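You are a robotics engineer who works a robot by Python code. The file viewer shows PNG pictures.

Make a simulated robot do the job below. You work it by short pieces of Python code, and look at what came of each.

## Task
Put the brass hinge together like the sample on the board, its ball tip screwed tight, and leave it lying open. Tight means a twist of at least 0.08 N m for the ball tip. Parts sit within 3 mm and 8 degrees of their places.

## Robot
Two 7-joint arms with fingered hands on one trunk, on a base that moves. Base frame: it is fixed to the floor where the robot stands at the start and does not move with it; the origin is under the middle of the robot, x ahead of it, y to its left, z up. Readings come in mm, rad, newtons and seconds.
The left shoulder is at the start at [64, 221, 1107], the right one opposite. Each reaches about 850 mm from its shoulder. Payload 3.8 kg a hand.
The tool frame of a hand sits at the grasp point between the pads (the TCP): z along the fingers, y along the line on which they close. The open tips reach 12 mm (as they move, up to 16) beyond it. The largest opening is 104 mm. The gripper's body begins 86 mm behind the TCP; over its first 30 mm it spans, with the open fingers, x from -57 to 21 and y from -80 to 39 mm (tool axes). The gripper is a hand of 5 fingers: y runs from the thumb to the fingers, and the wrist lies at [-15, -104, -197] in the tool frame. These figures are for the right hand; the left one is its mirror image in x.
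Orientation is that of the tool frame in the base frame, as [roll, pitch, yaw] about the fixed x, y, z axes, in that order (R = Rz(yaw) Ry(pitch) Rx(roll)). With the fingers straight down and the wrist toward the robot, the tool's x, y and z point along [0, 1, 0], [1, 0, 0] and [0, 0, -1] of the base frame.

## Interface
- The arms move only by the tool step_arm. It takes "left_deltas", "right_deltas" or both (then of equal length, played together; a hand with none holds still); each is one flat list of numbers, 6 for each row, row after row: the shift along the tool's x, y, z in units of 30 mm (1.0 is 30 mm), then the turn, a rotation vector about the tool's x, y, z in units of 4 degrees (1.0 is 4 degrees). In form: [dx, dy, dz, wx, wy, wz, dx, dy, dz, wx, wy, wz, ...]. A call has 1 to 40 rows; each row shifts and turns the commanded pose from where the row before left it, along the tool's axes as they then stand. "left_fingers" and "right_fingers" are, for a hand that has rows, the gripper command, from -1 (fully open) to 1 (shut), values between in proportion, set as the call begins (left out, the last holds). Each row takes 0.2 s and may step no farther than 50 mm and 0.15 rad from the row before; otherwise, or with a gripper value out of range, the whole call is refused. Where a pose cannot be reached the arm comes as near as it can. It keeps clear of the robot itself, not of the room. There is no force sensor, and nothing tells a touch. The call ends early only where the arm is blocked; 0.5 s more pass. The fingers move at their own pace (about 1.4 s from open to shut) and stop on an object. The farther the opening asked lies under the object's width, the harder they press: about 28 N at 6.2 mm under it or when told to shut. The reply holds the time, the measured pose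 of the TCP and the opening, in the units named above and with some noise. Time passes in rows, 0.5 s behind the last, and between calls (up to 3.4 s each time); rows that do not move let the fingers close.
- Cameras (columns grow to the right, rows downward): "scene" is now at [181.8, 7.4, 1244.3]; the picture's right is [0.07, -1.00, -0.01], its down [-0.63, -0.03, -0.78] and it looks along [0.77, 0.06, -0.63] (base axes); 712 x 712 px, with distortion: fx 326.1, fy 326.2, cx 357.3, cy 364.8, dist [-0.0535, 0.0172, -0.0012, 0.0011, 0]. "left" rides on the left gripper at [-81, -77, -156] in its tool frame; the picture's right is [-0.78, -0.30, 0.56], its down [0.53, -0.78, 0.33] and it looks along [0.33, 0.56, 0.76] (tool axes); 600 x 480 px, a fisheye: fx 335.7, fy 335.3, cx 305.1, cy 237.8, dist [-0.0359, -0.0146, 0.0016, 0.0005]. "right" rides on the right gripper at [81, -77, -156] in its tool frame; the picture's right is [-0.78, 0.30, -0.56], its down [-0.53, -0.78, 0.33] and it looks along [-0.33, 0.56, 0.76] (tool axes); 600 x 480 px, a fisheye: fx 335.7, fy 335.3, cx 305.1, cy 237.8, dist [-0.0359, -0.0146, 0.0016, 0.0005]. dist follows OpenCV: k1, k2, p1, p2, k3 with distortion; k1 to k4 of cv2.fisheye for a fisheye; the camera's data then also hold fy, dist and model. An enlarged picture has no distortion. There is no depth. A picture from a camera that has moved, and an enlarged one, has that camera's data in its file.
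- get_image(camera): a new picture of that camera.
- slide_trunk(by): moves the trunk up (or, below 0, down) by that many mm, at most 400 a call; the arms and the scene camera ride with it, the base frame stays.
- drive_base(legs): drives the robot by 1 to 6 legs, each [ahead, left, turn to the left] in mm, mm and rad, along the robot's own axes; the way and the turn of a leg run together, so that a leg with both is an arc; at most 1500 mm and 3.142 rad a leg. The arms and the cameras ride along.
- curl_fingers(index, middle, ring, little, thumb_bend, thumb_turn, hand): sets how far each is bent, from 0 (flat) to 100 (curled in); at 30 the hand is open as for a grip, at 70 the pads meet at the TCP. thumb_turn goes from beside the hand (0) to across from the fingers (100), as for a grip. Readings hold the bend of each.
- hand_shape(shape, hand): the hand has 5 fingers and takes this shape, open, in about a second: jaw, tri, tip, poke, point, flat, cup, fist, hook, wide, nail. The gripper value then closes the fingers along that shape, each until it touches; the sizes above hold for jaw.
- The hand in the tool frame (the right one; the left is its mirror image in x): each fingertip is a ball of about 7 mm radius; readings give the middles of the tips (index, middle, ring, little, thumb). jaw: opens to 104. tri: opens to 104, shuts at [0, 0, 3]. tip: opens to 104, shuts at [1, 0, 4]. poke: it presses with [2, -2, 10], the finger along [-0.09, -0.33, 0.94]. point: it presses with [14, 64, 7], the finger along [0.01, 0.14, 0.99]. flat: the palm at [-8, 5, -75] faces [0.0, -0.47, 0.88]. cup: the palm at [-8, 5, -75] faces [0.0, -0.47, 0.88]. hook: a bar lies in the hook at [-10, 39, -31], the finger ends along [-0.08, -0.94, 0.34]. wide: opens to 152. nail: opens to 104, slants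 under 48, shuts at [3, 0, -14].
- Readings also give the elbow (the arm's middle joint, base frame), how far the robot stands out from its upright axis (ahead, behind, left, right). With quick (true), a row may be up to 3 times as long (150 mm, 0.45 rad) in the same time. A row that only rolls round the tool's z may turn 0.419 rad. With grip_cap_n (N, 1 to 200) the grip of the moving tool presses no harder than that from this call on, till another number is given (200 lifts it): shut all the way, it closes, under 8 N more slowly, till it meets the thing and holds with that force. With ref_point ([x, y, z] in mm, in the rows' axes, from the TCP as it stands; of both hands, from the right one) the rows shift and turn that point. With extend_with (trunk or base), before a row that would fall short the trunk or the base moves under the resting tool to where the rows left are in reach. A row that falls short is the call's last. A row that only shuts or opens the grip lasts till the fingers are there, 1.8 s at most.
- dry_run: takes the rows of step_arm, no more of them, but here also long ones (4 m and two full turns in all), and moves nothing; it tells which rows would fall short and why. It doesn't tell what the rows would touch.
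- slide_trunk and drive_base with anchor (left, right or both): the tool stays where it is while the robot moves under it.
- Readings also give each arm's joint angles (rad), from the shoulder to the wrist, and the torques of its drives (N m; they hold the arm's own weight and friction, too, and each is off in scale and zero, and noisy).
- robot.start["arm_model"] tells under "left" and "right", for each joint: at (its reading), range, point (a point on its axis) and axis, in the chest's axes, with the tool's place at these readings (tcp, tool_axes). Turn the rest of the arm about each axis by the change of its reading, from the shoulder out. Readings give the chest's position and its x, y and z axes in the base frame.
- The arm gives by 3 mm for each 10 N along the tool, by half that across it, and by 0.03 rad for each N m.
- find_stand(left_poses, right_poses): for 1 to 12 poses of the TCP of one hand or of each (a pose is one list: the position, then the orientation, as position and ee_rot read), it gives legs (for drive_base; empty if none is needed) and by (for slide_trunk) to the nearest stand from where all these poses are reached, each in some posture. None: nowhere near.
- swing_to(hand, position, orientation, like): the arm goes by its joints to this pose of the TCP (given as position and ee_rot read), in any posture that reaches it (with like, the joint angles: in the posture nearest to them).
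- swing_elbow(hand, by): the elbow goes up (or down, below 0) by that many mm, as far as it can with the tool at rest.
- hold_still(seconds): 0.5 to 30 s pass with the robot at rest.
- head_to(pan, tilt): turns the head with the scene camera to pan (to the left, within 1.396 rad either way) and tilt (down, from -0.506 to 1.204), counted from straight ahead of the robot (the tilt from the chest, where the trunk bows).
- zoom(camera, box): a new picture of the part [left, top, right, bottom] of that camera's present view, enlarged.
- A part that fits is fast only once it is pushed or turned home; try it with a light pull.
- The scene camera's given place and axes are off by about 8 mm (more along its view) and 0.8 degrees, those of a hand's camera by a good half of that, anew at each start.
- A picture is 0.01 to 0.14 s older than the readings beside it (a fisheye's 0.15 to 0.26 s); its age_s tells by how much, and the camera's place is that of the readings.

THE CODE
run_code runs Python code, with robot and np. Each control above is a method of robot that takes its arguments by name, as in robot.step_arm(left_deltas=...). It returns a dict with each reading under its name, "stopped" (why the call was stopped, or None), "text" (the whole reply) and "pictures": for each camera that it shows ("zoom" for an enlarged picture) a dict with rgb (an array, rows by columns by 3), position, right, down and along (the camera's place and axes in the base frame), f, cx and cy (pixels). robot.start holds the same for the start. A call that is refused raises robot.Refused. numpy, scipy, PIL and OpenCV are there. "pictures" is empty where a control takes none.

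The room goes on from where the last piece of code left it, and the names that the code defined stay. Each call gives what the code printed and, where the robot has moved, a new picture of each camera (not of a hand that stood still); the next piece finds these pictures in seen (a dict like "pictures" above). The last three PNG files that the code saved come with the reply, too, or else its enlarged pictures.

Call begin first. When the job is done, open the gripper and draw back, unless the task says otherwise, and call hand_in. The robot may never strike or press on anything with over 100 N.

Request:
begin()

```text
The code runs in /workdir/runs/start0.
clock: 0.0
left_position: [445.1, 244.5, 975.0]
left_ee_rot: [-3.141, 0.001, 1.57]
left_width: 103.6
left_shape: jaw
left_bend: [30.0, 30.0, 30.0, 30.0, 30.0, 97.0]
left_fingertips: [[-6.4, 58.3, 3.7], [10.8, 59.2, 3.8], [28.0, 60.0, -0.2], [43.6, 56.5, -18.2], [0.0, -58.5, 3.0]]
left_joint angles: [0.651, 0.668, -0.035, 2.381, 0.726, -2.004, 0.541]
left_joint torques: [9.73, 4.59, 4.18, 2.44, -0.32, 0.65, 0.02]
left_elbow: [191.5, 402.5, 914.7]
right_position: [449.0, -105.5, 896.1]
right_ee_rot: [3.141, -0.001, 1.571]
right_width: 103.8
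right_shape: jaw
right_bend: [30.0, 30.0, 30.0, 30.0, 30.0, 97.0]
right_fingertips: [[5.8, 58.0, 2.5], [-11.4, 58.4, 3.3], [-27.7, 59.3, 0.0], [-42.7, 58.1, -18.9], [-0.4, -58.8, 1.8]]
right_joint angles: [0.469, 0.051, -0.377, 2.337, -0.096, -1.979, 0.332]
right_joint torques: [8.92, -2.03, 0.89, 5.29, -0.32, 0.72, -0.01]
right_elbow: [167.5, -225.7, 834.2]
trunk travel left (down, up): [-189.0, 268.0]
robot x, y, heading: [3.4, 1.6, 0.005]
stands out: [525.0, 389.0, 477.0, 358.0]
chest position: [24.8, -0.3, 1114.9]
chest axes: [[0.9823, 0.0, -0.1872], [0.0, 1.0, -0.0001], [0.1872, 0.0001, 0.9823]]
head pan, tilt: [0.073, 0.492]
at 0 s; pictures: scene, right, left
```

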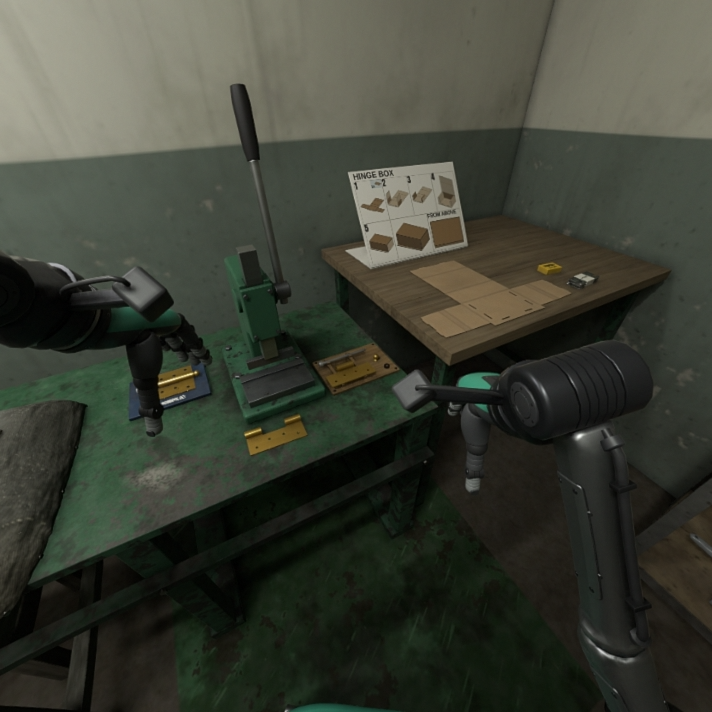

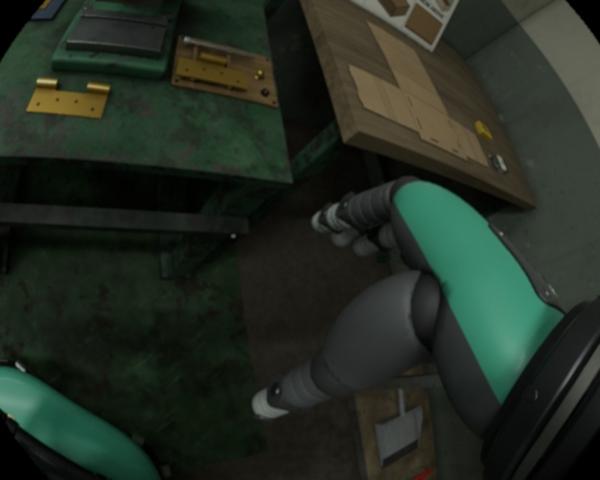

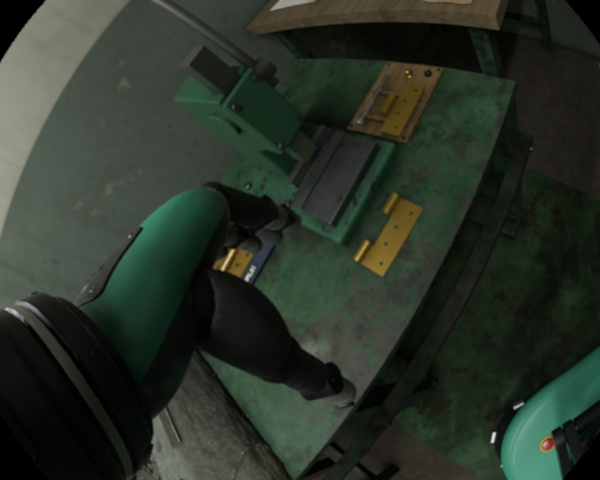

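```python
from PIL import Image
def save(p,name):
    Image.fromarray(p['rgb']).save(name)
r=robot.zoom(camera='scene',box=[300,320,410,430]); save(r['pictures']['zoom'],'a.png')
r=robot.zoom(camera='scene',box=[115,335,225,445]); save(r['pictures']['zoom'],'b.png')
r=robot.zoom(camera='scene',box=[210,330,350,470]); save(r['pictures']['zoom'],'c.png')
print(r['text'])
print({k:(v if k!='rgb' else v.shape) for k,v in r['pictures']['zoom'].items()})
print(robot.start.keys())
print(robot.start['arm_model'])
```

```text
4.99 times; it has an f, cx and cy of its own
{'position': array([ 181.8,    7.4, 1244.3]), 'right': array([ 0.0717, -0.9973, -0.0136]), 'down': array([-0.628 , -0.0346, -0.7775]), 'along': array([ 0.7749,  0.0643, -0.6288]), 'f': 1627.5, 'cx': 748.5, 'cy': 176.3, 'age_s': 0.053, 'rgb': (712, 712, 3)}
dict_keys(['stopped', 'text', 'clock', 'left_position', 'left_ee_rot', 'left_width', 'left_shape', 'left_bend', 'left_fingertips', 'left_joint angles', 'left_joint torques', 'left_elbow', 'right_position', 'right_ee_rot', 'right_width', 'right_shape', 'right_bend', 'right_fingertips', 'right_joint angles', 'right_joint torques', 'right_elbow', 'trunk travel left (down, up)', 'robot x, y, heading', 'stands out', 'chest position', 'chest axes', 'head pan, tilt', 'pictures', 'arm_model'])
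{'left': {'at': [0.65153, 0.66794, -0.03508, 2.38011, 0.72536, -2.00311, 0.5407], 'range': [[-1.15192, 2.96706], [-0.40143, 2.56563], [-2.56563, 2.56563], [0.03491, 2.51327], [-2.86234, 2.86234], [-2.00713, 2.00713], [-3.00197, 3.00197]], 'point': [[39.7, 152.0, 0.2], [39.7, 221.0, 0.2], [81.4, 275.3, -54.4], [202.6, 401.1, -164.6], [252.0, 364.1, -74.7], [299.4, 259.9, 116.7], [340.1, 259.9, 79.8]], 'axis': [[0.0, -1.0, -0.0001], [0.7951, 0.0, 0.6065], [-0.4762, -0.6194, 0.6242], [0.3476, -0.7846, -0.5135], [-0.2126, 0.4674, -0.8581], [-0.3457, -0.8574, -0.3813], [-0.7408, -0.0001, 0.6718]], 'slides': [False, False, False, False, False, False, False], 'tcp': [438.9, 244.9, -57.5], 'tool_axes': [[-0.0001, 1.0, 0.0], [0.9823, 0.0001, 0.1873], [0.1873, 0.0001, -0.9823]]}, 'right': {'at': [0.47037, 0.05027, -0.37664, 2.33787, -0.09529, -1.97955, 0.33231], 'range': [[-1.15192, 2.96706], [-0.40143, 2.56563], [-2.56563, 2.56563], [0.03491, 2.51327], [-2.86234, 2.86234], [-2.00713, 2.00713], [-3.00197, 3.00197]], 'point': [[39.7, -152.2, 0.2], [39.7, -221.2, 0.2], [79.4, -225.6, -77.8], [196.7, -225.0, -247.8], [253.8, -187.1, -163.0], [318.2, -120.3, 39.9], [358.9, -120.3, 2.9]], 'axis': [[0.0, -1.0, -0.0001], [-0.8913, 0.0, -0.4534], [0.4528, -0.0502, -0.8902], [0.3067, -0.9287, 0.2084], [0.2885, 0.2993, 0.9095], [0.219, -0.9453, 0.2417], [0.7406, -0.0002, -0.672]], 'slides': [False, False, False, False, False, False, False], 'tcp': [457.7, -105.4, -134.3], 'tool_axes': [[0.0002, 1.0, -0.0001], [0.9823, -0.0002, 0.1871], [0.1871, -0.0001, -0.9823]]}}
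at 0 s; pictures: a.png, b.png, c.png
```

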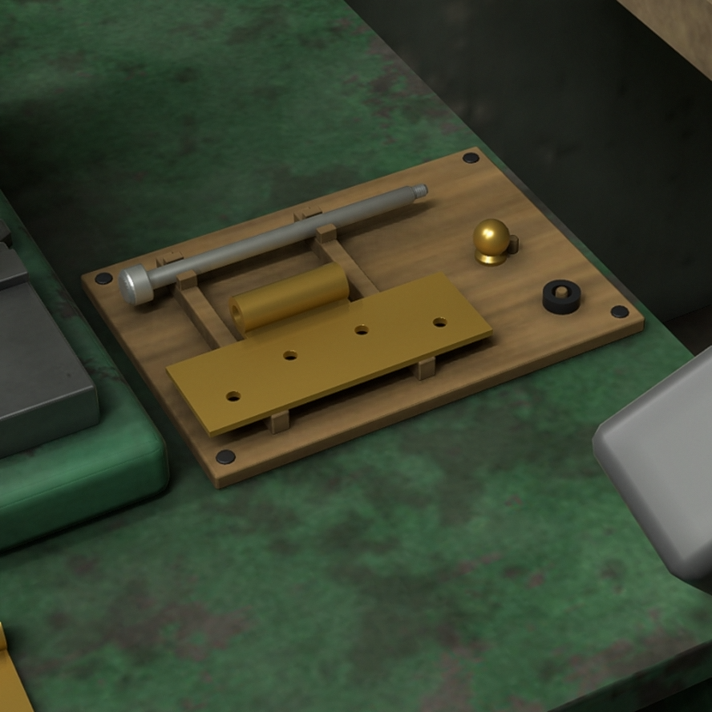

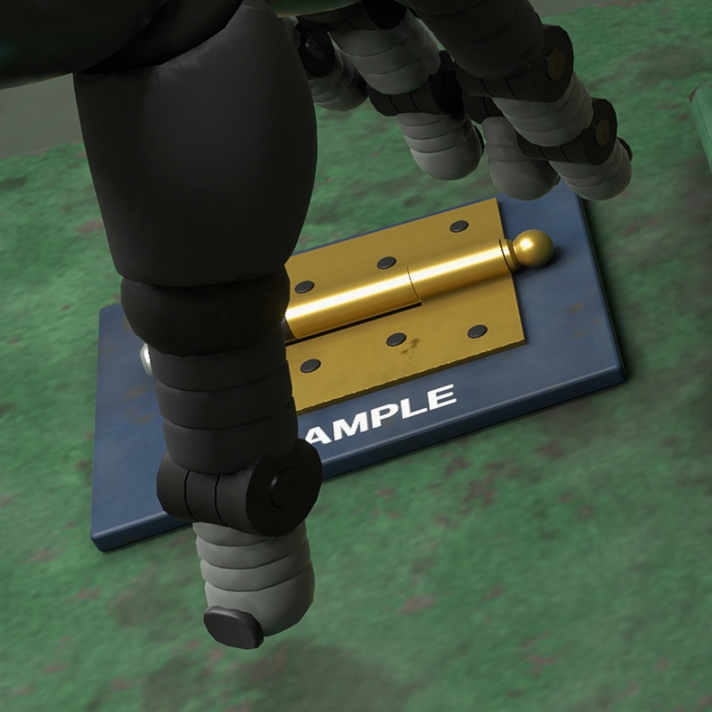

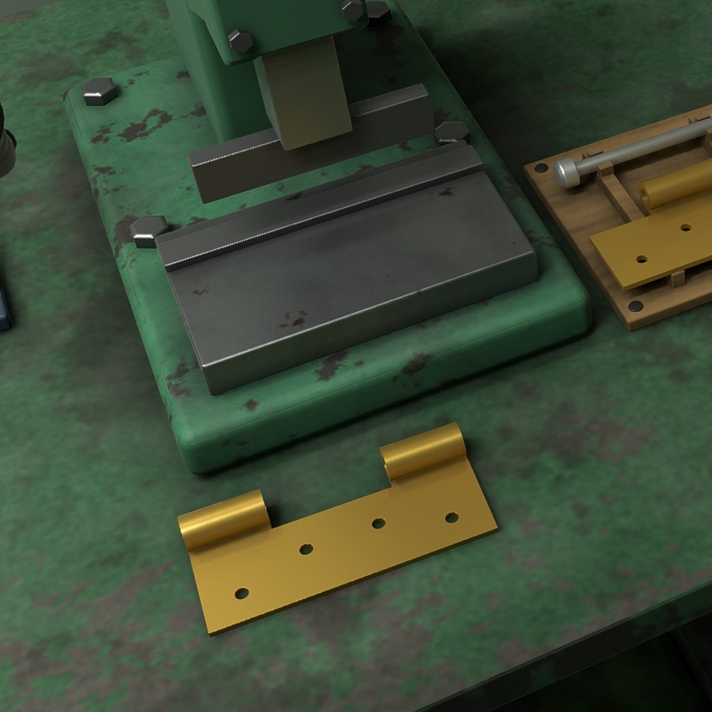

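```python
import cv2
from scipy.spatial.transform import Rotation as Rot
np.set_printoptions(precision=3,suppress=True,linewidth=150)
S=dict(robot.start)
def upd(r):
    global S
    for k,v in r.items():
        if k not in('pictures','text'): S[k]=v
    if r.get('stopped'): print('STOPPED',r['stopped'])
    return r
def pose(h):
    return np.array(S[h+'_position'],float), Rot.from_euler('xyz',S[h+'_ee_rot']).as_matrix()
CMD={h:pose(h) for h in('left','right')}
def rows_to(p0,R0,p1,R1,step=25,ang=0.1,n=None):
    d=np.linalg.norm(p1-p0); rv=Rot.from_matrix(R0.T@R1).as_rotvec(); a=np.linalg.norm(rv)
    if n is None: n=max(1,int(np.ceil(d/step-1e-6)),int(np.ceil(a/ang-1e-6)))
    out=[];R=R0.copy()
    for i in range(n):
        out+=list(R.T@(p1-p0)/n/30)+list(rv/n/np.radians(4))
        R=R@Rot.from_rotvec(rv/n).as_matrix()
    return [float(x) for x in out]
def show(r=None):
    for h in('left','right'):
        print(h,np.round(S[h+'_position'],1),np.round(S[h+'_ee_rot'],3),'w',S[h+'_width'],'q',S[h+'_joint angles'])
p,R=pose('left')
r=upd(robot.step_arm(left_deltas=rows_to(p,R,p+np.array([-60,110,20]),R)))
print(r['text'])
r=robot.zoom(camera='scene',box=[115,335,225,445]); save(r['pictures']['zoom'],'b.png')
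print({k:(v if k!='rgb' else v.shape) for k,v in robot.start['pictures']['scene'].items()})
print({k:(v if k!='rgb' else v.shape) for k,v in robot.start['pictures']['left'].items()})
```

```text
clock: 1.9
left_position: [385.0, 354.4, 996.3]
left_ee_rot: [-3.141, 0.001, 1.57]
left_width: 103.6
left_shape: jaw
left_bend: [30.0, 30.0, 30.0, 30.0, 30.0, 97.0]
left_fingertips: [[-6.4, 58.3, 3.7], [10.8, 59.2, 3.8], [28.0, 60.0, -0.2], [43.6, 56.5, -18.2], [0.0, -58.5, 3.0]]
left_joint angles: [0.164, 0.942, 0.648, 2.419, 1.155, -1.843, 0.396]
left_joint torques: [6.17, 9.61, 4.55, 0.87, -0.26, 0.61, 0.05]
left_elbow: [83.8, 466.1, 948.7]
right_position: [449.3, -105.6, 895.7]
right_ee_rot: [3.141, -0.001, 1.571]
right_width: 103.8
right_shape: jaw
right_bend: [30.0, 30.0, 30.0, 30.0, 30.0, 97.0]
right_fingertips: [[5.8, 58.0, 2.5], [-11.4, 58.4, 3.3], [-27.7, 59.3, 0.0], [-42.7, 58.1, -18.9], [-0.4, -58.8, 1.8]]
right_joint angles: [0.471, 0.051, -0.377, 2.337, -0.096, -1.979, 0.332]
right_joint torques: [9.02, -1.7, 0.84, 5.25, -0.32, 0.71, 0.0]
right_elbow: [167.5, -225.7, 834.2]
left joints allow a turn about the tool's z of: [2.094, -2.618]
trunk travel left (down, up): [-189.0, 268.0]
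robot x, y, heading: [3.4, 1.6, 0.005]
stands out: [525.0, 389.0, 544.0, 358.0]
chest position: [25.0, -0.5, 1114.6]
chest axes: [[0.9822, 0.0, -0.1877], [0.0, 1.0, 0.0001], [0.1877, -0.0001, 0.9822]]
head pan, tilt: [0.073, 0.492]
{'position': array([ 181.8,    7.4, 1244.3]), 'right': array([ 0.072, -0.997, -0.014]), 'down': array([-0.628, -0.035, -0.777]), 'along': array([ 0.775,  0.064, -0.629]), 'f': 326.1, 'cx': 357.3, 'cy': 364.8, 'fy': 326.2, 'dist': array([-0.053,  0.017, -0.001,  0.001,  0.   ]), 'model': 'radial', 'age_s': 0.053, 'rgb': (712, 712, 3)}
{'position': array([ 368.3,  164.3, 1130.6]), 'right': array([-0.297, -0.776, -0.556]), 'down': array([-0.776,  0.535, -0.333]), 'along': array([ 0.555,  0.333, -0.762]), 'f': 335.7, 'cx': 305.1, 'cy': 237.8, 'fy': 335.3, 'dist': array([-0.036, -0.015,  0.002,  0.001]), 'model': 'fisheye', 'age_s': 0.167, 'rgb': (480, 600, 3)}
at 2 s; pictures: scene, left, b.png
```

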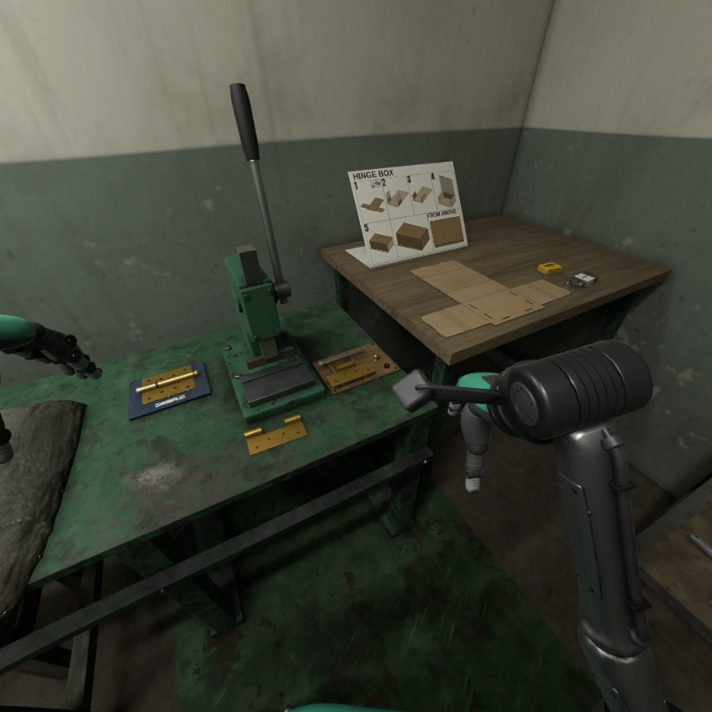

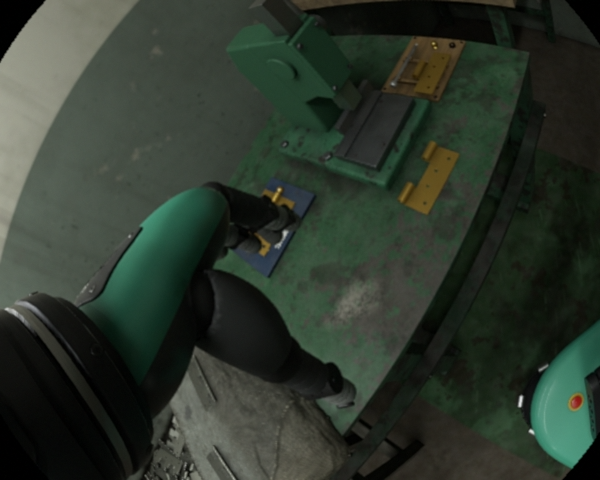

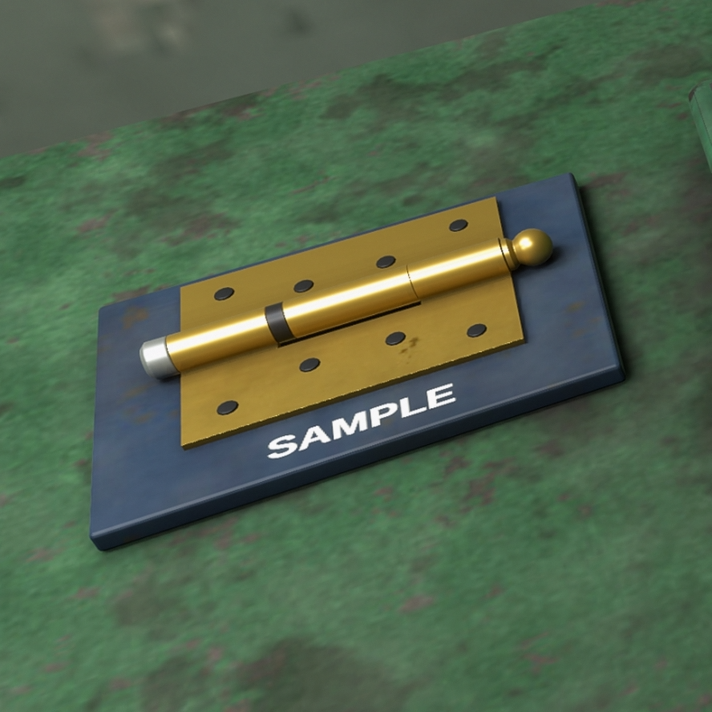

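```python
def ray(p,u,v):
    fy=p.get('fy',p['f'])
    K=np.array([[p['f'],0,p['cx']],[0,fy,p['cy']],[0,0,1.]])
    m=p.get('model')
    pt=np.array([[[u,v]]],float)
    if m=='fisheye': x,y=cv2.fisheye.undistortPoints(pt,K,np.array(p['dist'],float))[0,0]
    elif m: x,y=cv2.undistortPoints(pt,K,np.array(p['dist'],float))[0,0]
    else: x,y=(u-p['cx'])/p['f'],(v-p['cy'])/fy
    d=x*np.array(p['right'])+y*np.array(p['down'])+np.array(p['along'])
    return np.array(p['position'],float),d/np.linalg.norm(d)
def proj(p,X):
    X=np.atleast_2d(np.array(X,float))-p['position']
    c=np.stack([X@p['right'],X@p['down'],X@p['along']],1)
    fy=p.get('fy',p['f'])
    K=np.array([[p['f'],0,p['cx']],[0,fy,p['cy']],[0,0,1.]])
    m=p.get('model')
    if m=='fisheye': o=cv2.fisheye.projectPoints(c[None],np.zeros(3),np.zeros(3),K,np.array(p['dist'],float))[0][0]
    elif m: o=cv2.projectPoints(c,np.zeros(3),np.zeros(3),K,np.array(p['dist'],float))[0][:,0]
    else: o=np.stack([c[:,0]/c[:,2]*p['f']+p['cx'],c[:,1]/c[:,2]*fy+p['cy']],1)
    return o if len(o)>1 else o[0]
def onz(p,u,v,z):
    o,d=ray(p,u,v); return o+d*(z-o[2])/d[2]
def tri(*obs):
    A=np.zeros((3,3));b=np.zeros(3);rs=[]
    for p,u,v in obs:
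        o,d=ray(p,u,v);M=np.eye(3)-np.outer(d,d);A+=M;b+=M@o;rs.append((o,M))
    X=np.linalg.solve(A,b)
    return X,np.array([np.linalg.norm(M@(X-o)) for o,M in rs])
def zoom(cam,box,name=None):
    r=robot.zoom(camera=cam,box=[int(round(x)) for x in box]); p=r['pictures']['zoom']
    if name: save(p,name)
    return p
zs=zoom('scene',[240,395,315,470],'a.png')
zl=zoom('left',[385,130,475,220],'b.png')
zr=zoom('right',[15,50,125,160],'c.png')
for z in (zs,zl,zr): print({k:(v if k!='rgb' else v.shape) for k,v in z.items()})
```

```text
{'position': array([ 182.1,    7.2, 1244. ]), 'right': array([ 0.072, -0.997, -0.014]), 'down': array([-0.628, -0.035, -0.777]), 'along': array([ 0.775,  0.064, -0.629]), 'f': 3030.1, 'cx': 1105.5, 'cy': -280.1, 'age_s': 0.035, 'rgb': (712, 712, 3)}
{'position': array([ 307.1,  273.5, 1153.2]), 'right': array([-0.296, -0.776, -0.556]), 'down': array([-0.776,  0.535, -0.334]), 'along': array([ 0.557,  0.333, -0.761]), 'f': 1739.6, 'cx': -423.8, 'cy': 672.1, 'age_s': 0.182, 'rgb': (600, 600, 3)}
{'position': array([ 372.2,  -21.6, 1052.4]), 'right': array([ 0.297, -0.777,  0.555]), 'down': array([-0.777, -0.535, -0.332]), 'along': array([ 0.555, -0.332, -0.762]), 'f': 591.9, 'cx': 965.8, 'cy': 692.1, 'age_s': 0.23, 'rgb': (600, 600, 3)}
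at 2 s; pictures: a.png, b.png, c.png
```

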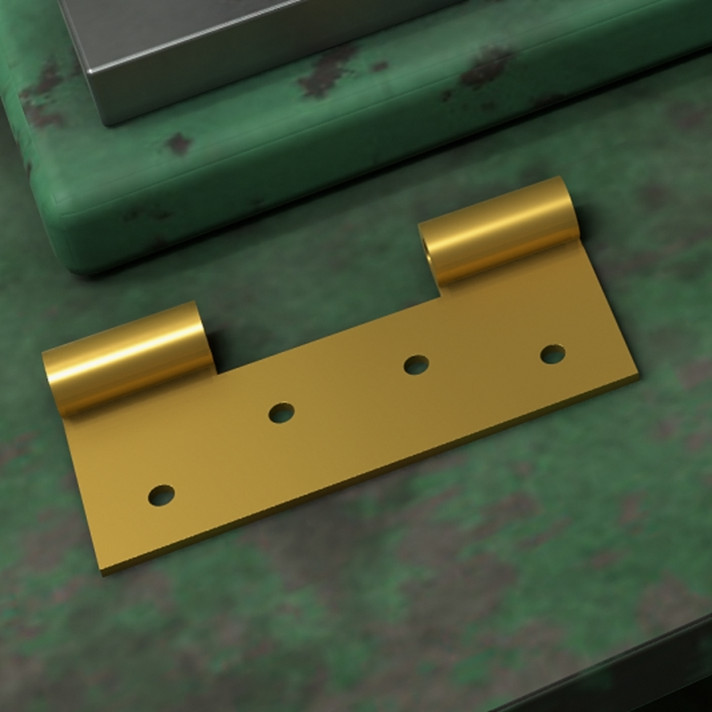

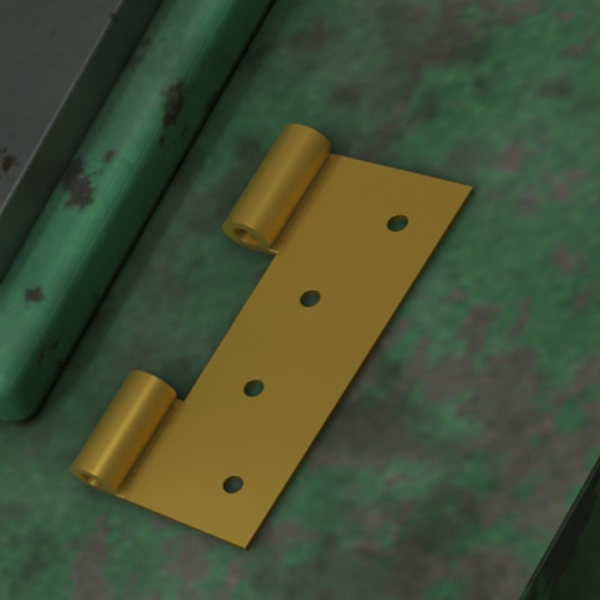

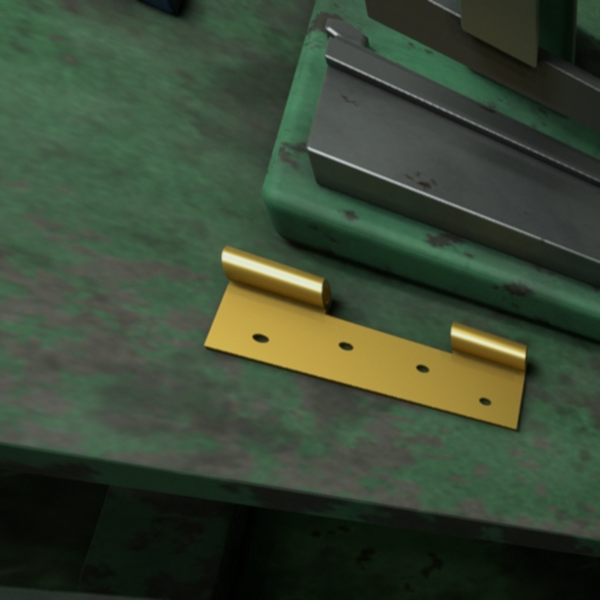

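```python
ps=[(161,495),(281,412),(416,364),(552,354),(102,570),(638,373)]
pl=[(233,484),(254,388),(310,298),(397,223),(247,547),(472,186)]
pr=[(260,338),(346,346),(422,368),(485,401),(205,346),(517,428)]
P=[]
for a,b,c in zip(ps,pl,pr):
    X,e=tri((zs,*a),(zl,*b),(zr,*c));P.append(X);print(X,e, tri((zl,*b),(zr,*c))[0], tri((zs,*a),(zl,*b))[0], tri((zs,*a),(zr,*c))[0])
print(np.linalg.norm(P[4]-P[5]))
sc=seen['scene']
z0=np.mean([x[2] for x in P])
for n,uv in dict(edgeL=(30,584),edgeR=(440,405),backR=(335,302),pressFL=(246,421),pressFR=(326,396),jigFL=(333,395),jigFR=(400,369),jigBR=(374,343),jigBL=(312,364),sampFL=(130,419),sampFR=(211,393)).items():
    print(n,onz(sc,*uv,z0))
```

```text
[582.023 261.634 674.197] [8.004 4.3   4.047] [580.315 264.011 669.454] [586.239 262.341 671.336] [569.821 247.503 696.837]
[607.018 241.272 673.166] [8.314 4.588 3.957] [605.231 243.457 668.527] [611.36  241.747 670.302] [592.661 227.285 697.623]
[623.201 213.724 672.569] [8.465 4.603 4.03 ] [621.24  215.818 668.298] [628.35  213.932 668.767] [605.257 199.29  700.928]
[629.238 182.507 671.262] [8.384 4.591 3.922] [627.226 184.41  667.185] [634.304 182.374 667.533] [608.543 168.597 703.028]
[561.544 268.364 674.481] [7.804 4.197 4.034] [559.86  270.841 669.616] [565.5   269.15  671.791] [550.685 254.307 696.311]
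[626.009 161.199 670.341] [8.061 4.486 3.68 ] [624.024 162.97  666.497] [630.848 160.853 666.658] [604.074 148.006 704.142]
125.12884710176552
edgeL [307.51  542.821 672.669]
edgeR [ 742.544 -144.617  672.669]
backR [1246.012  173.712  672.669]
pressFL [663.864 309.508 672.669]
pressFR [757.644 134.897 672.669]
jigFL [762.23  117.856 672.669]
jigFR [873.615 -52.248 672.669]
jigBR [992.938  22.655 672.669]
jigBL [882.027 192.862 672.669]
sampFL [649.583 593.995 672.669]
sampFR [749.931 432.449 672.669]
at 2 s; pictures: none, as the robot has not moved
```

```python
import time
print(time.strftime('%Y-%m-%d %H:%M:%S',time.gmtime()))
sc0=seen['scene']; r0=robot.start['pictures']['right']
r=upd(robot.head_to(pan=0.3,tilt=1.15)); print(r['pictures'].keys())
sA=r['pictures'].get('scene') or robot.get_image(camera='scene')['pictures']['scene']; save(sA,'a.png')
r=upd(robot.head_to(pan=-0.9,tilt=0.8)); sB=robot.get_image(camera='scene')['pictures']['scene']; save(sB,'b.png')
r=upd(robot.head_to(pan=1.0,tilt=0.8)); sC=robot.get_image(camera='scene')['pictures']['scene']; save(sC,'c.png')
r=upd(robot.head_to(pan=0.3,tilt=0.7))
print('table corner',tri((sc0,449,357),(r0,355,131)))
print('bench corner',tri((sc0,440,405),(r0,292,182)))
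print('rail end',tri((sc0,430,452),(r0,249,219)))
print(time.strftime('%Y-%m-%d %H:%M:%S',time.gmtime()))
```

```text
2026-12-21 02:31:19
dict_keys([])
table corner (array([ 819.378, -163.634,  759.766]), array([0.852, 0.852]))
bench corner (array([ 647.885, -113.576,  761.89 ]), array([8.082, 8.082]))
rail end (array([ 766.701, -147.896,  451.439]), array([3.572, 3.572]))
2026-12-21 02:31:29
at 9 s; pictures: scene, a.png, b.png, c.png
```

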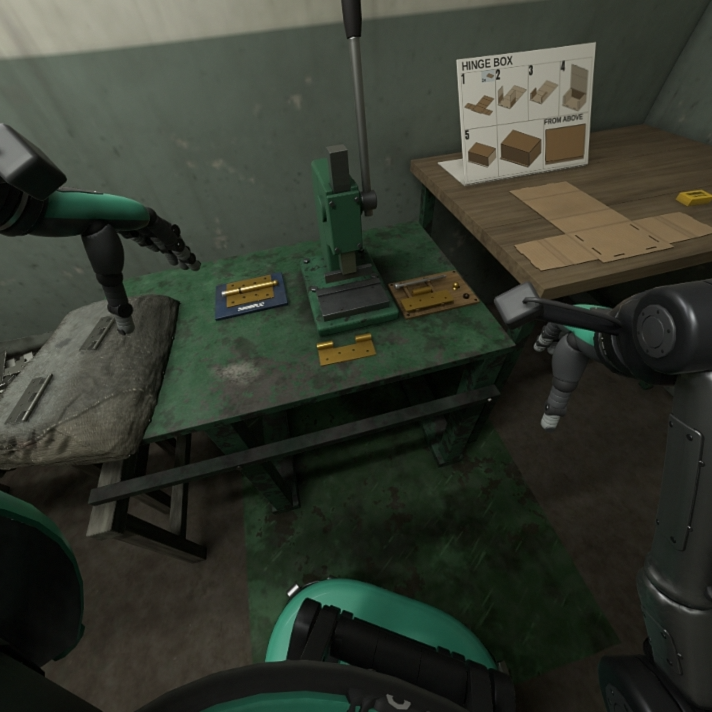

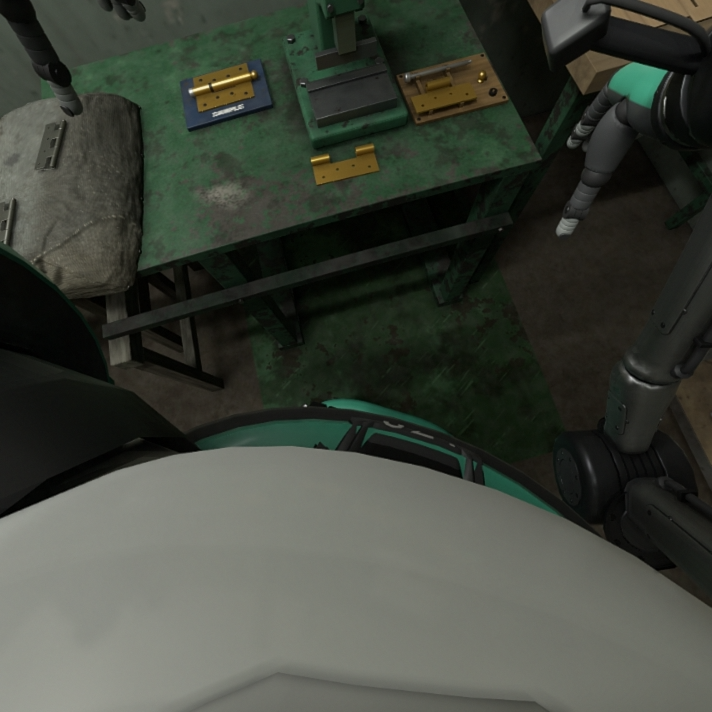

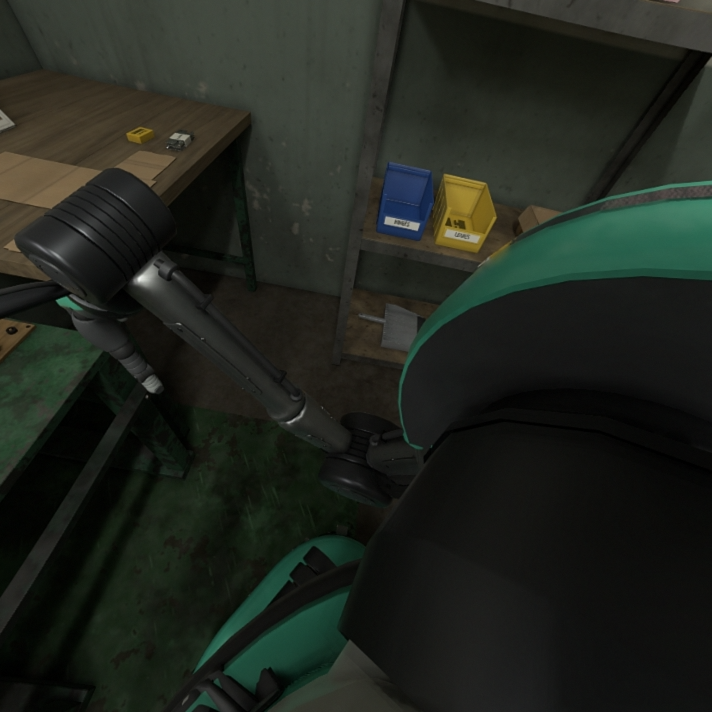

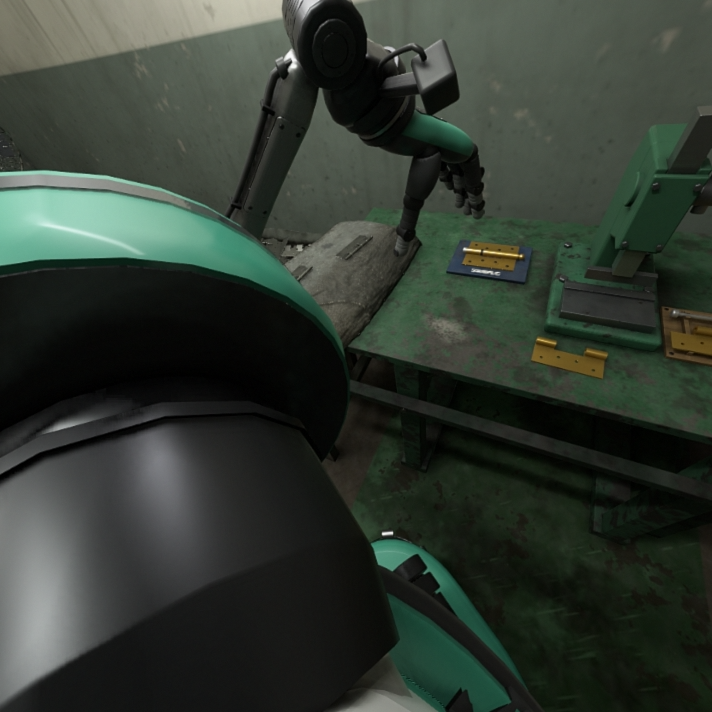

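```python
l0=robot.start['pictures']['left']; l1=zl
sD=seen['scene']
print('bench corner',tri((sc0,440,405),(r0,292,182),(l0,514,80)))
print('table corner',tri((sc0,449,357),(r0,355,131),(l0,503,17)))
print('rail end',tri((sc0,430,452),(r0,249,219),(l0,530,135)))
print('base lamp',tri((sD,294,591),(l0,494,438)), tri((sD,294,591),(r0,22,367),(l0,494,438)))
for z in(200,300,400): print(z,onz(sD,350,580,z),onz(sD,440,612,z))
for z in(500,600,700): print(z,onz(sD,310,600,z),onz(sD,480,660,z))
print(onz(sD,143,439,671),onz(sD,516,345,671))
print(onz(sD,537,285,760),onz(sD,712,238,760),onz(sD,410,163,760))
```

```text
bench corner (array([ 747.779, -142.325,  653.958]), array([10.824,  6.261,  4.64 ]))
table corner (array([ 739.894, -140.52 ,  812.623]), array([6.806, 1.967, 5.4  ]))
rail end (array([ 697.434, -127.464,  544.233]), array([5.409, 7.06 , 8.005]))
base lamp (array([168.386, 269.872, 195.25 ]), array([3.224, 3.224])) (array([163.403, 264.542,  44.307]), array([37.092, 65.78 , 37.81 ]))
200 [238.018 130.34  200.   ] [ 236.073 -109.846  200.   ]
300 [231.088 120.338 300.   ] [229.332 -96.443 300.   ]
400 [224.158 110.336 400.   ] [222.592 -83.039 400.   ]
500 [164.826 161.797 500.   ] [ 169.002 -142.671  500.   ]
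600 [165.112 143.331 600.   ] [ 168.712 -119.21   600.   ]
700 [165.397 124.866 700.   ] [168.423 -95.75  700.   ]
[307.568 548.072 671.   ] [ 740.759 -140.998  671.   ]
[ 850.36  -160.068  760.   ] [1155.686 -596.121  760.   ] [1532.881  262.129  760.   ]
at 9 s; pictures: none, as the robot has not moved
```

```python
print('shelf post',onz(sB,338,362,0),onz(sB,430,378,0), 'trestle',onz(sD,205,558,0),onz(sD,90,535,0))
p,R=pose('right')
upd(robot.step_arm(right_deltas=rows_to(p,R,p+np.array([-40,-90,70]),R)))
print(S['stands out'])
```

```text
shelf post [ 658.449 -865.554    0.   ] [  279.985 -1110.135     0.   ] trestle [164.633 645.142   0.   ] [  95.681 1104.895    0.   ]
[487.0, 389.0, 544.0, 562.0]
at 12 s; pictures: scene, right
```

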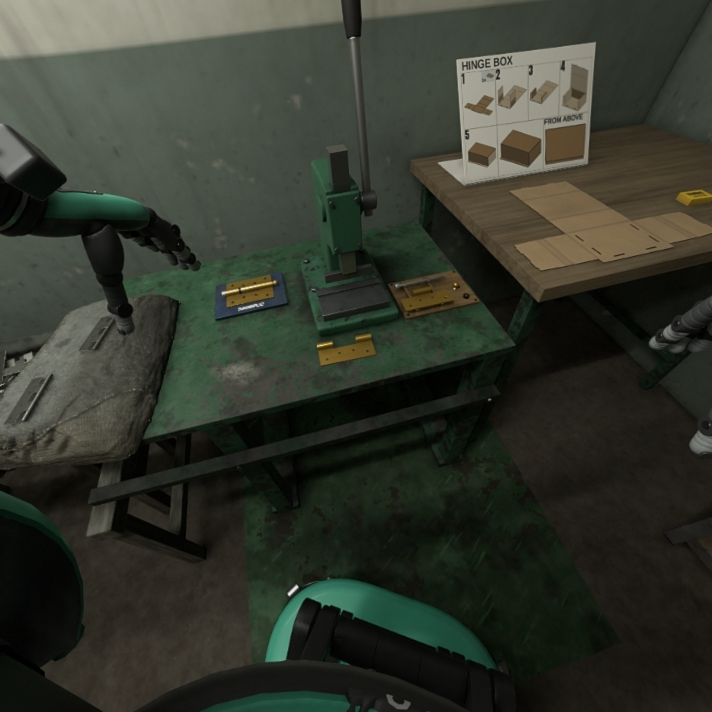

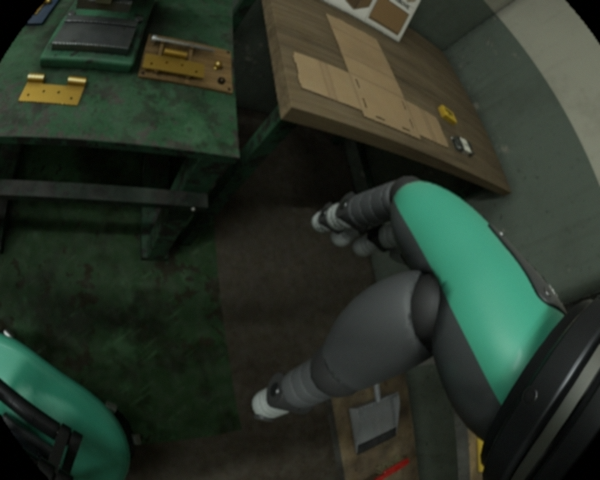

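```python
r=upd(robot.drive_base(legs=[[0,0,0.558],[140,-255,0]]))
print(r['text'])
r=upd(robot.head_to(pan=0.0,tilt=0.75))
```

```text
clock: 15.9
left_position: [397.5, 358.4, 996.6]
left_ee_rot: [3.141, 0.0, 2.138]
left_width: 103.6
left_shape: jaw
left_bend: [30.0, 30.0, 30.0, 30.0, 30.0, 97.0]
left_fingertips: [[-6.4, 58.3, 3.7], [10.8, 59.2, 3.8], [28.0, 60.0, -0.2], [43.6, 56.5, -18.2], [0.0, -58.5, 3.0]]
left_joint angles: [0.164, 0.944, 0.646, 2.417, 1.154, -1.843, 0.398]
left_joint torques: [6.16, 9.68, 4.71, 1.13, -0.25, 0.64, 0.05]
left_elbow: [82.1, 290.7, 950.0]
right_position: [714.3, -91.8, 965.5]
right_ee_rot: [-3.135, 0.001, 2.138]
right_width: 103.6
right_shape: jaw
right_bend: [30.0, 30.0, 30.0, 30.0, 30.0, 97.0]
right_fingertips: [[5.8, 58.0, 2.5], [-11.4, 58.4, 3.3], [-27.7, 59.3, 0.0], [-42.7, 58.1, -18.9], [-0.4, -58.8, 1.8]]
right_joint angles: [1.211, 1.25, -0.773, 2.51, 1.1, -1.604, 1.11]
right_joint torques: [8.5, 3.14, 6.42, -0.19, -0.67, 0.42, 0.0]
right_elbow: [667.3, -471.7, 1066.6]
trunk travel left (down, up): [-188.0, 268.0]
robot x, y, heading: [259.2, -148.9, 0.568]
stands out: [488.0, 366.0, 544.0, 563.0]
chest position: [284.1, -135.1, 1113.4]
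chest axes: [[0.8284, 0.5278, -0.1878], [-0.5372, 0.8435, 0.0008], [0.1589, 0.1002, 0.9822]]
head pan, tilt: [0.302, 0.702]
at 17 s; pictures: scene, right, left
```

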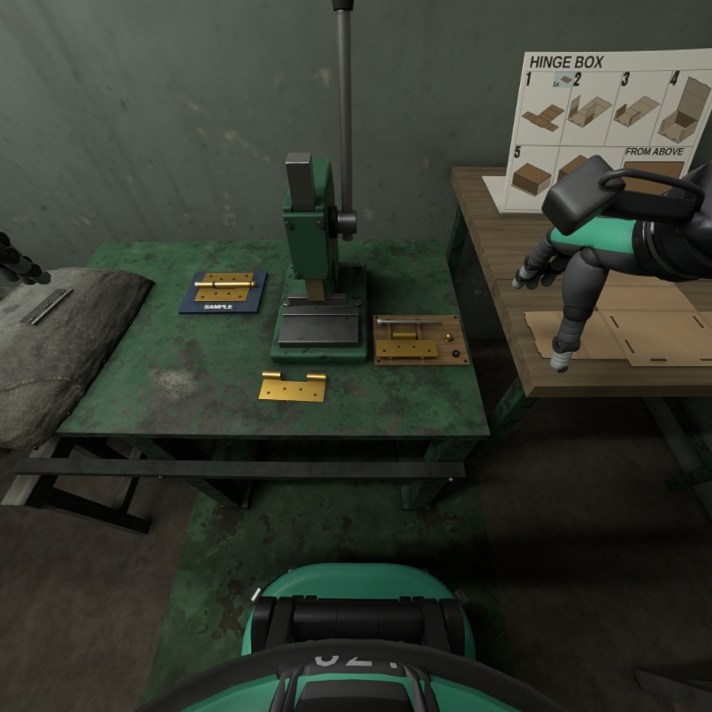

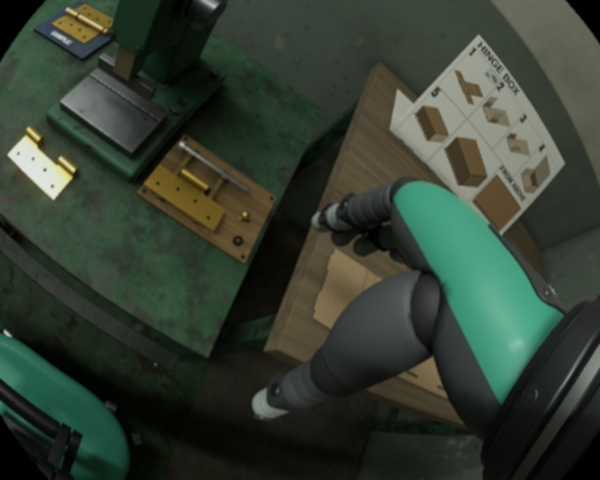

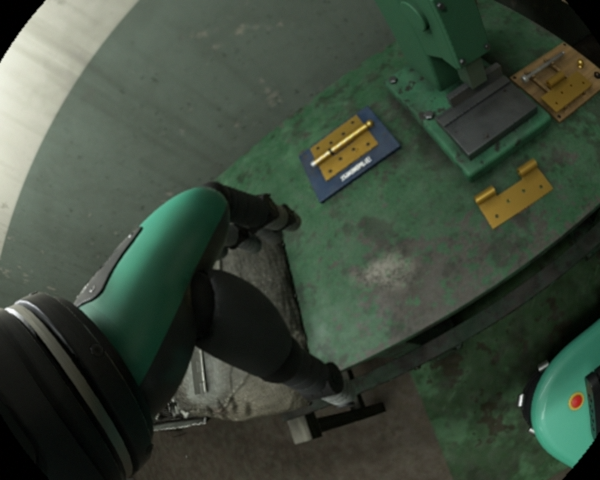

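```python
W0=np.array([259.,-149.,0]); WR=Rot.from_euler('z',0.568).as_matrix()
def toW(p): return WR.T@(np.array(p,float)-W0)
def toB(p): return WR@np.array(p,float)+W0
def pose(h,s=None):
    s=s or S
    return toW(s[h+'_position']), WR.T@Rot.from_euler('xyz',s[h+'_ee_rot']).as_matrix()
def picW(p):
    q=dict(p); q['position']=toW(p['position'])
    for k in('right','down','along'): q[k]=WR.T@np.array(p[k],float)
    return q
AM=robot.start['arm_model']
def fk_chest(h,q):
    m=AM[h]; R=np.eye(3); t=np.zeros(3); pts=[];axs=[]
    for i in range(7):
        a=np.array(m['axis'][i]);a=a/np.linalg.norm(a); c=np.array(m['point'][i])
        pts.append(R@c+t);axs.append(R@a)
        Ri=Rot.from_rotvec(a*(q[i]-m['at'][i])).as_matrix()
        t=R@(c-Ri@c)+t; R=R@Ri
    return R@np.array(m['tcp'])+t, R@np.array(m['tool_axes']).T, np.array(pts),np.array(axs)
def chest(s=None):
    s=s or S
    return toW(s['chest position']), WR.T@np.array(s['chest axes']).T
def fk(h,q,ch=None):
    c,C=ch or chest(); p,R,pts,ax=fk_chest(h,q)
    return c+C@p,C@R,pts@C.T+c,ax@C.T
for h in('left','right'):
    a=fk(h,S[h+'_joint angles']); b=pose(h); print(a[0],b[0],Rot.from_matrix(a[1].T@b[1]).as_rotvec())
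L=[]
for i in range(6):
    r=upd(robot.hold_still(seconds=0.5)); L.append(list(pose('left')[0])+S['left_ee_rot']+list(pose('right')[0])+S['right_ee_rot']+S['robot x, y, heading']+S['right_joint torques'][4:])
print(np.array(L))
r=robot.get_image(camera='right'); print(r.keys(), r['text'])
```

```text
[387.821 355.105 996.571] [388.557 353.837 996.8  ] [-0.001  0.     0.001]
[ 413.319 -194.412  967.544] [ 413.338 -195.68   967.7  ] [-0.     0.     0.002]
[[ 388.557  353.837  996.8      3.141    0.       2.138  413.338 -195.68   967.7     -3.137    0.002    2.136  258.9   -148.8      0.568   -0.77
     0.3      0.01 ]
 [ 388.557  353.837  996.8      3.141    0.       2.138  413.338 -195.68   967.7     -3.137    0.002    2.136  258.9   -148.8      0.568   -0.77
     0.3      0.   ]
 [ 388.557  353.837  996.8      3.141    0.       2.138  413.338 -195.68   967.7     -3.137    0.002    2.136  258.9   -148.8      0.568   -0.75
     0.31     0.   ]
 [ 388.557  353.837  996.8      3.141    0.       2.138  413.338 -195.68   967.7     -3.137    0.002    2.136  258.9   -148.8      0.568   -0.73
     0.32     0.03 ]
 [ 388.557  353.837  996.8      3.141    0.       2.138  413.338 -195.68   967.7     -3.137    0.002    2.136  258.9   -148.8      0.568   -0.77
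     0.31    -0.01 ]
 [ 388.557  353.837  996.8      3.141    0.       2.138  413.338 -195.68   967.7     -3.137    0.002    2.136  258.9   -148.8      0.568   -0.76
     0.31     0.01 ]]
dict_keys(['stopped', 'text', 'taken', 'pictures']) taken
at 20 s; pictures: scene
```

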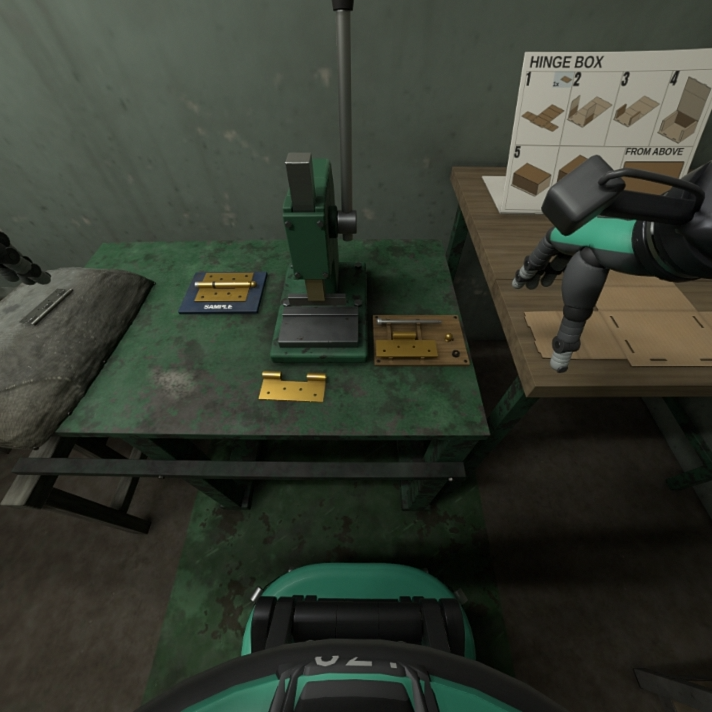

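```python
RD=np.array([[0,1,0],[1,0,0],[0,0,-1.]]).T   # tool down, wrist toward robot (columns = tool axes)
def Rw(axis,deg): return Rot.from_euler(axis,deg,degrees=True).as_matrix()
def err(h,p,R):
    a,B=pose(h); return np.array(p)-a, np.degrees(Rot.from_matrix(R@B.T).as_rotvec())
def move(h,p=None,R=None,step=25,ang=0.1,n=None,fingers=None,v=True,**kw):
    p0,R0=pose(h)
    p=p0 if p is None else np.array(p,float); R=R0 if R is None else R
    rows=rows_to(p0,R0,p,R,step,ang,n)
    for i in range(0,len(rows),240):
        a={h+'_deltas':rows[i:i+240]}
        if fingers is not None: a[h+'_fingers']=fingers
        r=upd(robot.step_arm(**a,**kw))
        if r['stopped']: break
    if v:
        e=err(h,p,R); print(h,'at',np.round(pose(h)[0],1),'err',np.round(e[0],1),np.round(e[1],2),'w',S[h+'_width'])
    return r
def dry(h,p,R):
    p0,R0=pose(h); rows=rows_to(p0,R0,np.array(p,float),R,45,0.14)
    return robot.dry_run(**{h+'_deltas':rows})['text']
def img(cam): return picW(robot.get_image(camera=cam)['pictures'][cam])
def zoomW(cam,box,name=None): return picW(zoom(cam,box,name))
sc=picW(seen['scene'])
for n,uv in dict(edgeL=(57,432),edgeR=(490,434),pressFL=(272,362),pressFR=(367,363),jigFL=(374,365),jigFR=(470,365),jigBR=(459,315),leafA=(292,388),ball=(450,340),wash=(455,354)).items():
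    print(n,onz(sc,*uv,668))
move('right',[430,-110,967],RD)
move('left',[400,300,967],RD)
print(dry('right',[640,-200,690],RD))
print(dry('left',[480,200,680],RD))
```

```text
edgeL [417.085 567.322 668.   ]
edgeR [ 416.637 -243.637  668.   ]
pressFL [581.85  180.768 668.   ]
pressFR [579.031 -20.854 668.   ]
jigFL [573.791 -35.459 668.   ]
jigFR [ 573.436 -238.276  668.   ]
jigBR [ 720.577 -242.361  668.   ]
leafA [516.929 130.519 668.   ]
ball [ 642.592 -207.438  668.   ]
wash [ 602.923 -211.585  668.   ]
right at [ 430.1 -111.5  965.3] err [-0.1  1.5  1.7] [ 0.23 -0.26  0.16] w 103.6
left at [399.6 301.5 967.1] err [ 0.4 -1.5 -0.1] [-0.11  0.09 -0.07] w 103.6
every row is in reach
right fingertips at the last pose, as now bent (base frame): [[951.0, 67.0, 689.0], [961.0, 53.0, 688.0], [970.0, 39.0, 692.0], [976.0, 25.0, 711.0], [856.0, -1.0, 689.0]]
every row is in reach
left fingertips at the last pose, as now bent (base frame): [[609.0, 302.0, 676.0], [601.0, 317.0, 675.0], [592.0, 332.0, 679.0], [582.0, 343.0, 698.0], [507.0, 244.0, 677.0]]
at 22 s; pictures: scene, right, left
```

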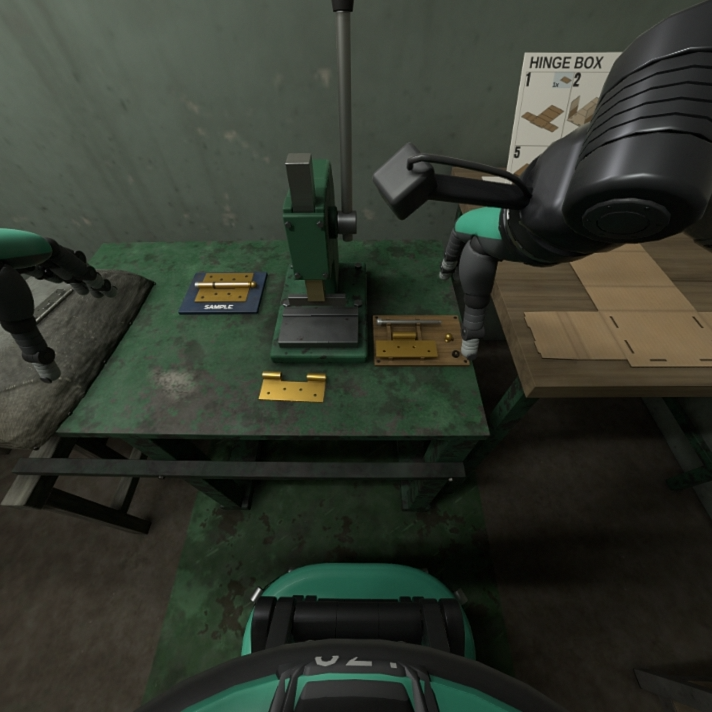

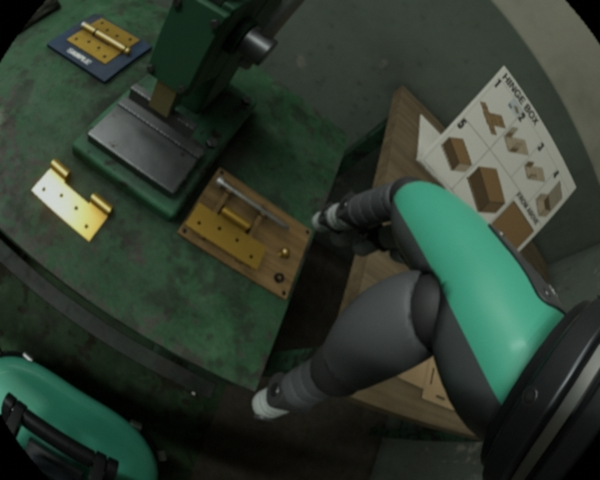

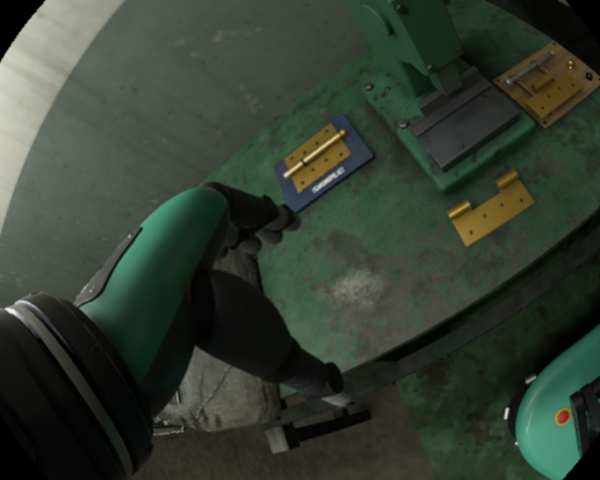

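```python
r=upd(robot.slide_trunk(by=-100)); show(); print(chest(), S['stands out'], S['trunk travel left (down, up)'])
CAL=[]
def grab(h):
    upd(robot.hold_still(seconds=0.5))
    w=img(h)
    zs=[zoomW(h,b) for b in ([[60,90,330,360],[200,20,420,240]] if h=='right' else [[270,90,540,360],[180,20,400,240]])]
    CAL.append(dict(cam=h,pose=pose(h),wide=w,zs=zs))
for p,R in [([450,-80,860],RD),([470,-40,780],RD),([450,-20,800],Rw('z',35)@RD),([460,-100,790],Rw('z',-30)@RD),([480,-60,800],Rw('y',-25)@RD),([450,-80,800],Rw('x',-25)@RD),([470,0,800],Rw('x',20)@RD),([450,-100,860],RD)]:
    t=dry('right',p,R)
    if not t.startswith('every'): print('skip',p,t); continue
    move('right',p,R); grab('right')
show()
```

```text
left [447.1 328.7 804.8] [-3.     0.     2.136] w 103.6 q [0.166, 1.018, 0.461, 2.513, 1.082, -1.737, 0.592]
right [679.9  -9.4 865.1] [-3.139  0.     2.138] w 103.6 q [1.435, 0.771, -0.815, 2.513, 0.965, -2.012, 1.295]
(array([  72.224,   -0.774, 1000.9  ]), array([[ 0.939,  0.001,  0.343],
       [-0.001,  1.   , -0.   ],
       [-0.343, -0.   ,  0.939]])) [504.0, 366.0, 556.0, 473.0] [-88.0, 368.0]
right at [452.4 -80.  860.6] err [-2.4  0.  -0.6] [ 0.11 -0.32  0.05] w 103.6
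right at [468.5 -39.1 779.1] err [ 1.5 -0.9  0.9] [ 0.11 -0.32 -0.01] w 103.6
right at [448.7 -20.2 800.5] err [ 1.3  0.2 -0.5] [-0.07 -0.01 -0.36] w 103.6
right at [459.8 -99.5 790.8] err [ 0.2 -0.5 -0.8] [-0.01 -0.36  0.18] w 103.6
skip [480, -60, 800] right hand would fall short: row 5 (row 5: joint 4 at its end (1 is at the shoulder); short by 3.0 mm and 0.07 rad; the last pose is in reach with the trunk moved by 50.0 mm; with extend_with the robot looks for a place from which the rows are in reach)
right fingertips at the last pose, as now bent (base frame): [[738.0, 91.0, 822.0], [748.0, 78.0, 821.0], [756.0, 63.0, 825.0], [756.0, 45.0, 841.0], [652.0, 29.0, 773.0]]
right at [448.4 -81.3 801. ] err [ 1.6  1.3 -1. ] [ 0.44  0.29 -0.03] w 103.6
right at [469.9   0.  801.4] err [ 0.1 -0.  -1.4] [-0.28 -0.03 -0.02] w 103.6
right at [ 447.7 -100.   858.8] err [ 2.3 -0.   1.2] [0.06 0.03 0.05] w 103.6
left [448.  329.7 803.2] [-2.999 -0.001  2.138] w 103.6 q [0.162, 1.016, 0.454, 2.51, 1.075, -1.731, 0.59]
right [690.5   7.8 858.3] [3.141 0.001 2.138] w 103.6 q [2.337, 0.941, -1.695, 2.454, 1.244, -1.482, 1.538]
at 40 s; pictures: scene, right, left, 074_zoom.png, 079_zoom.png, 080_zoom.png
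```

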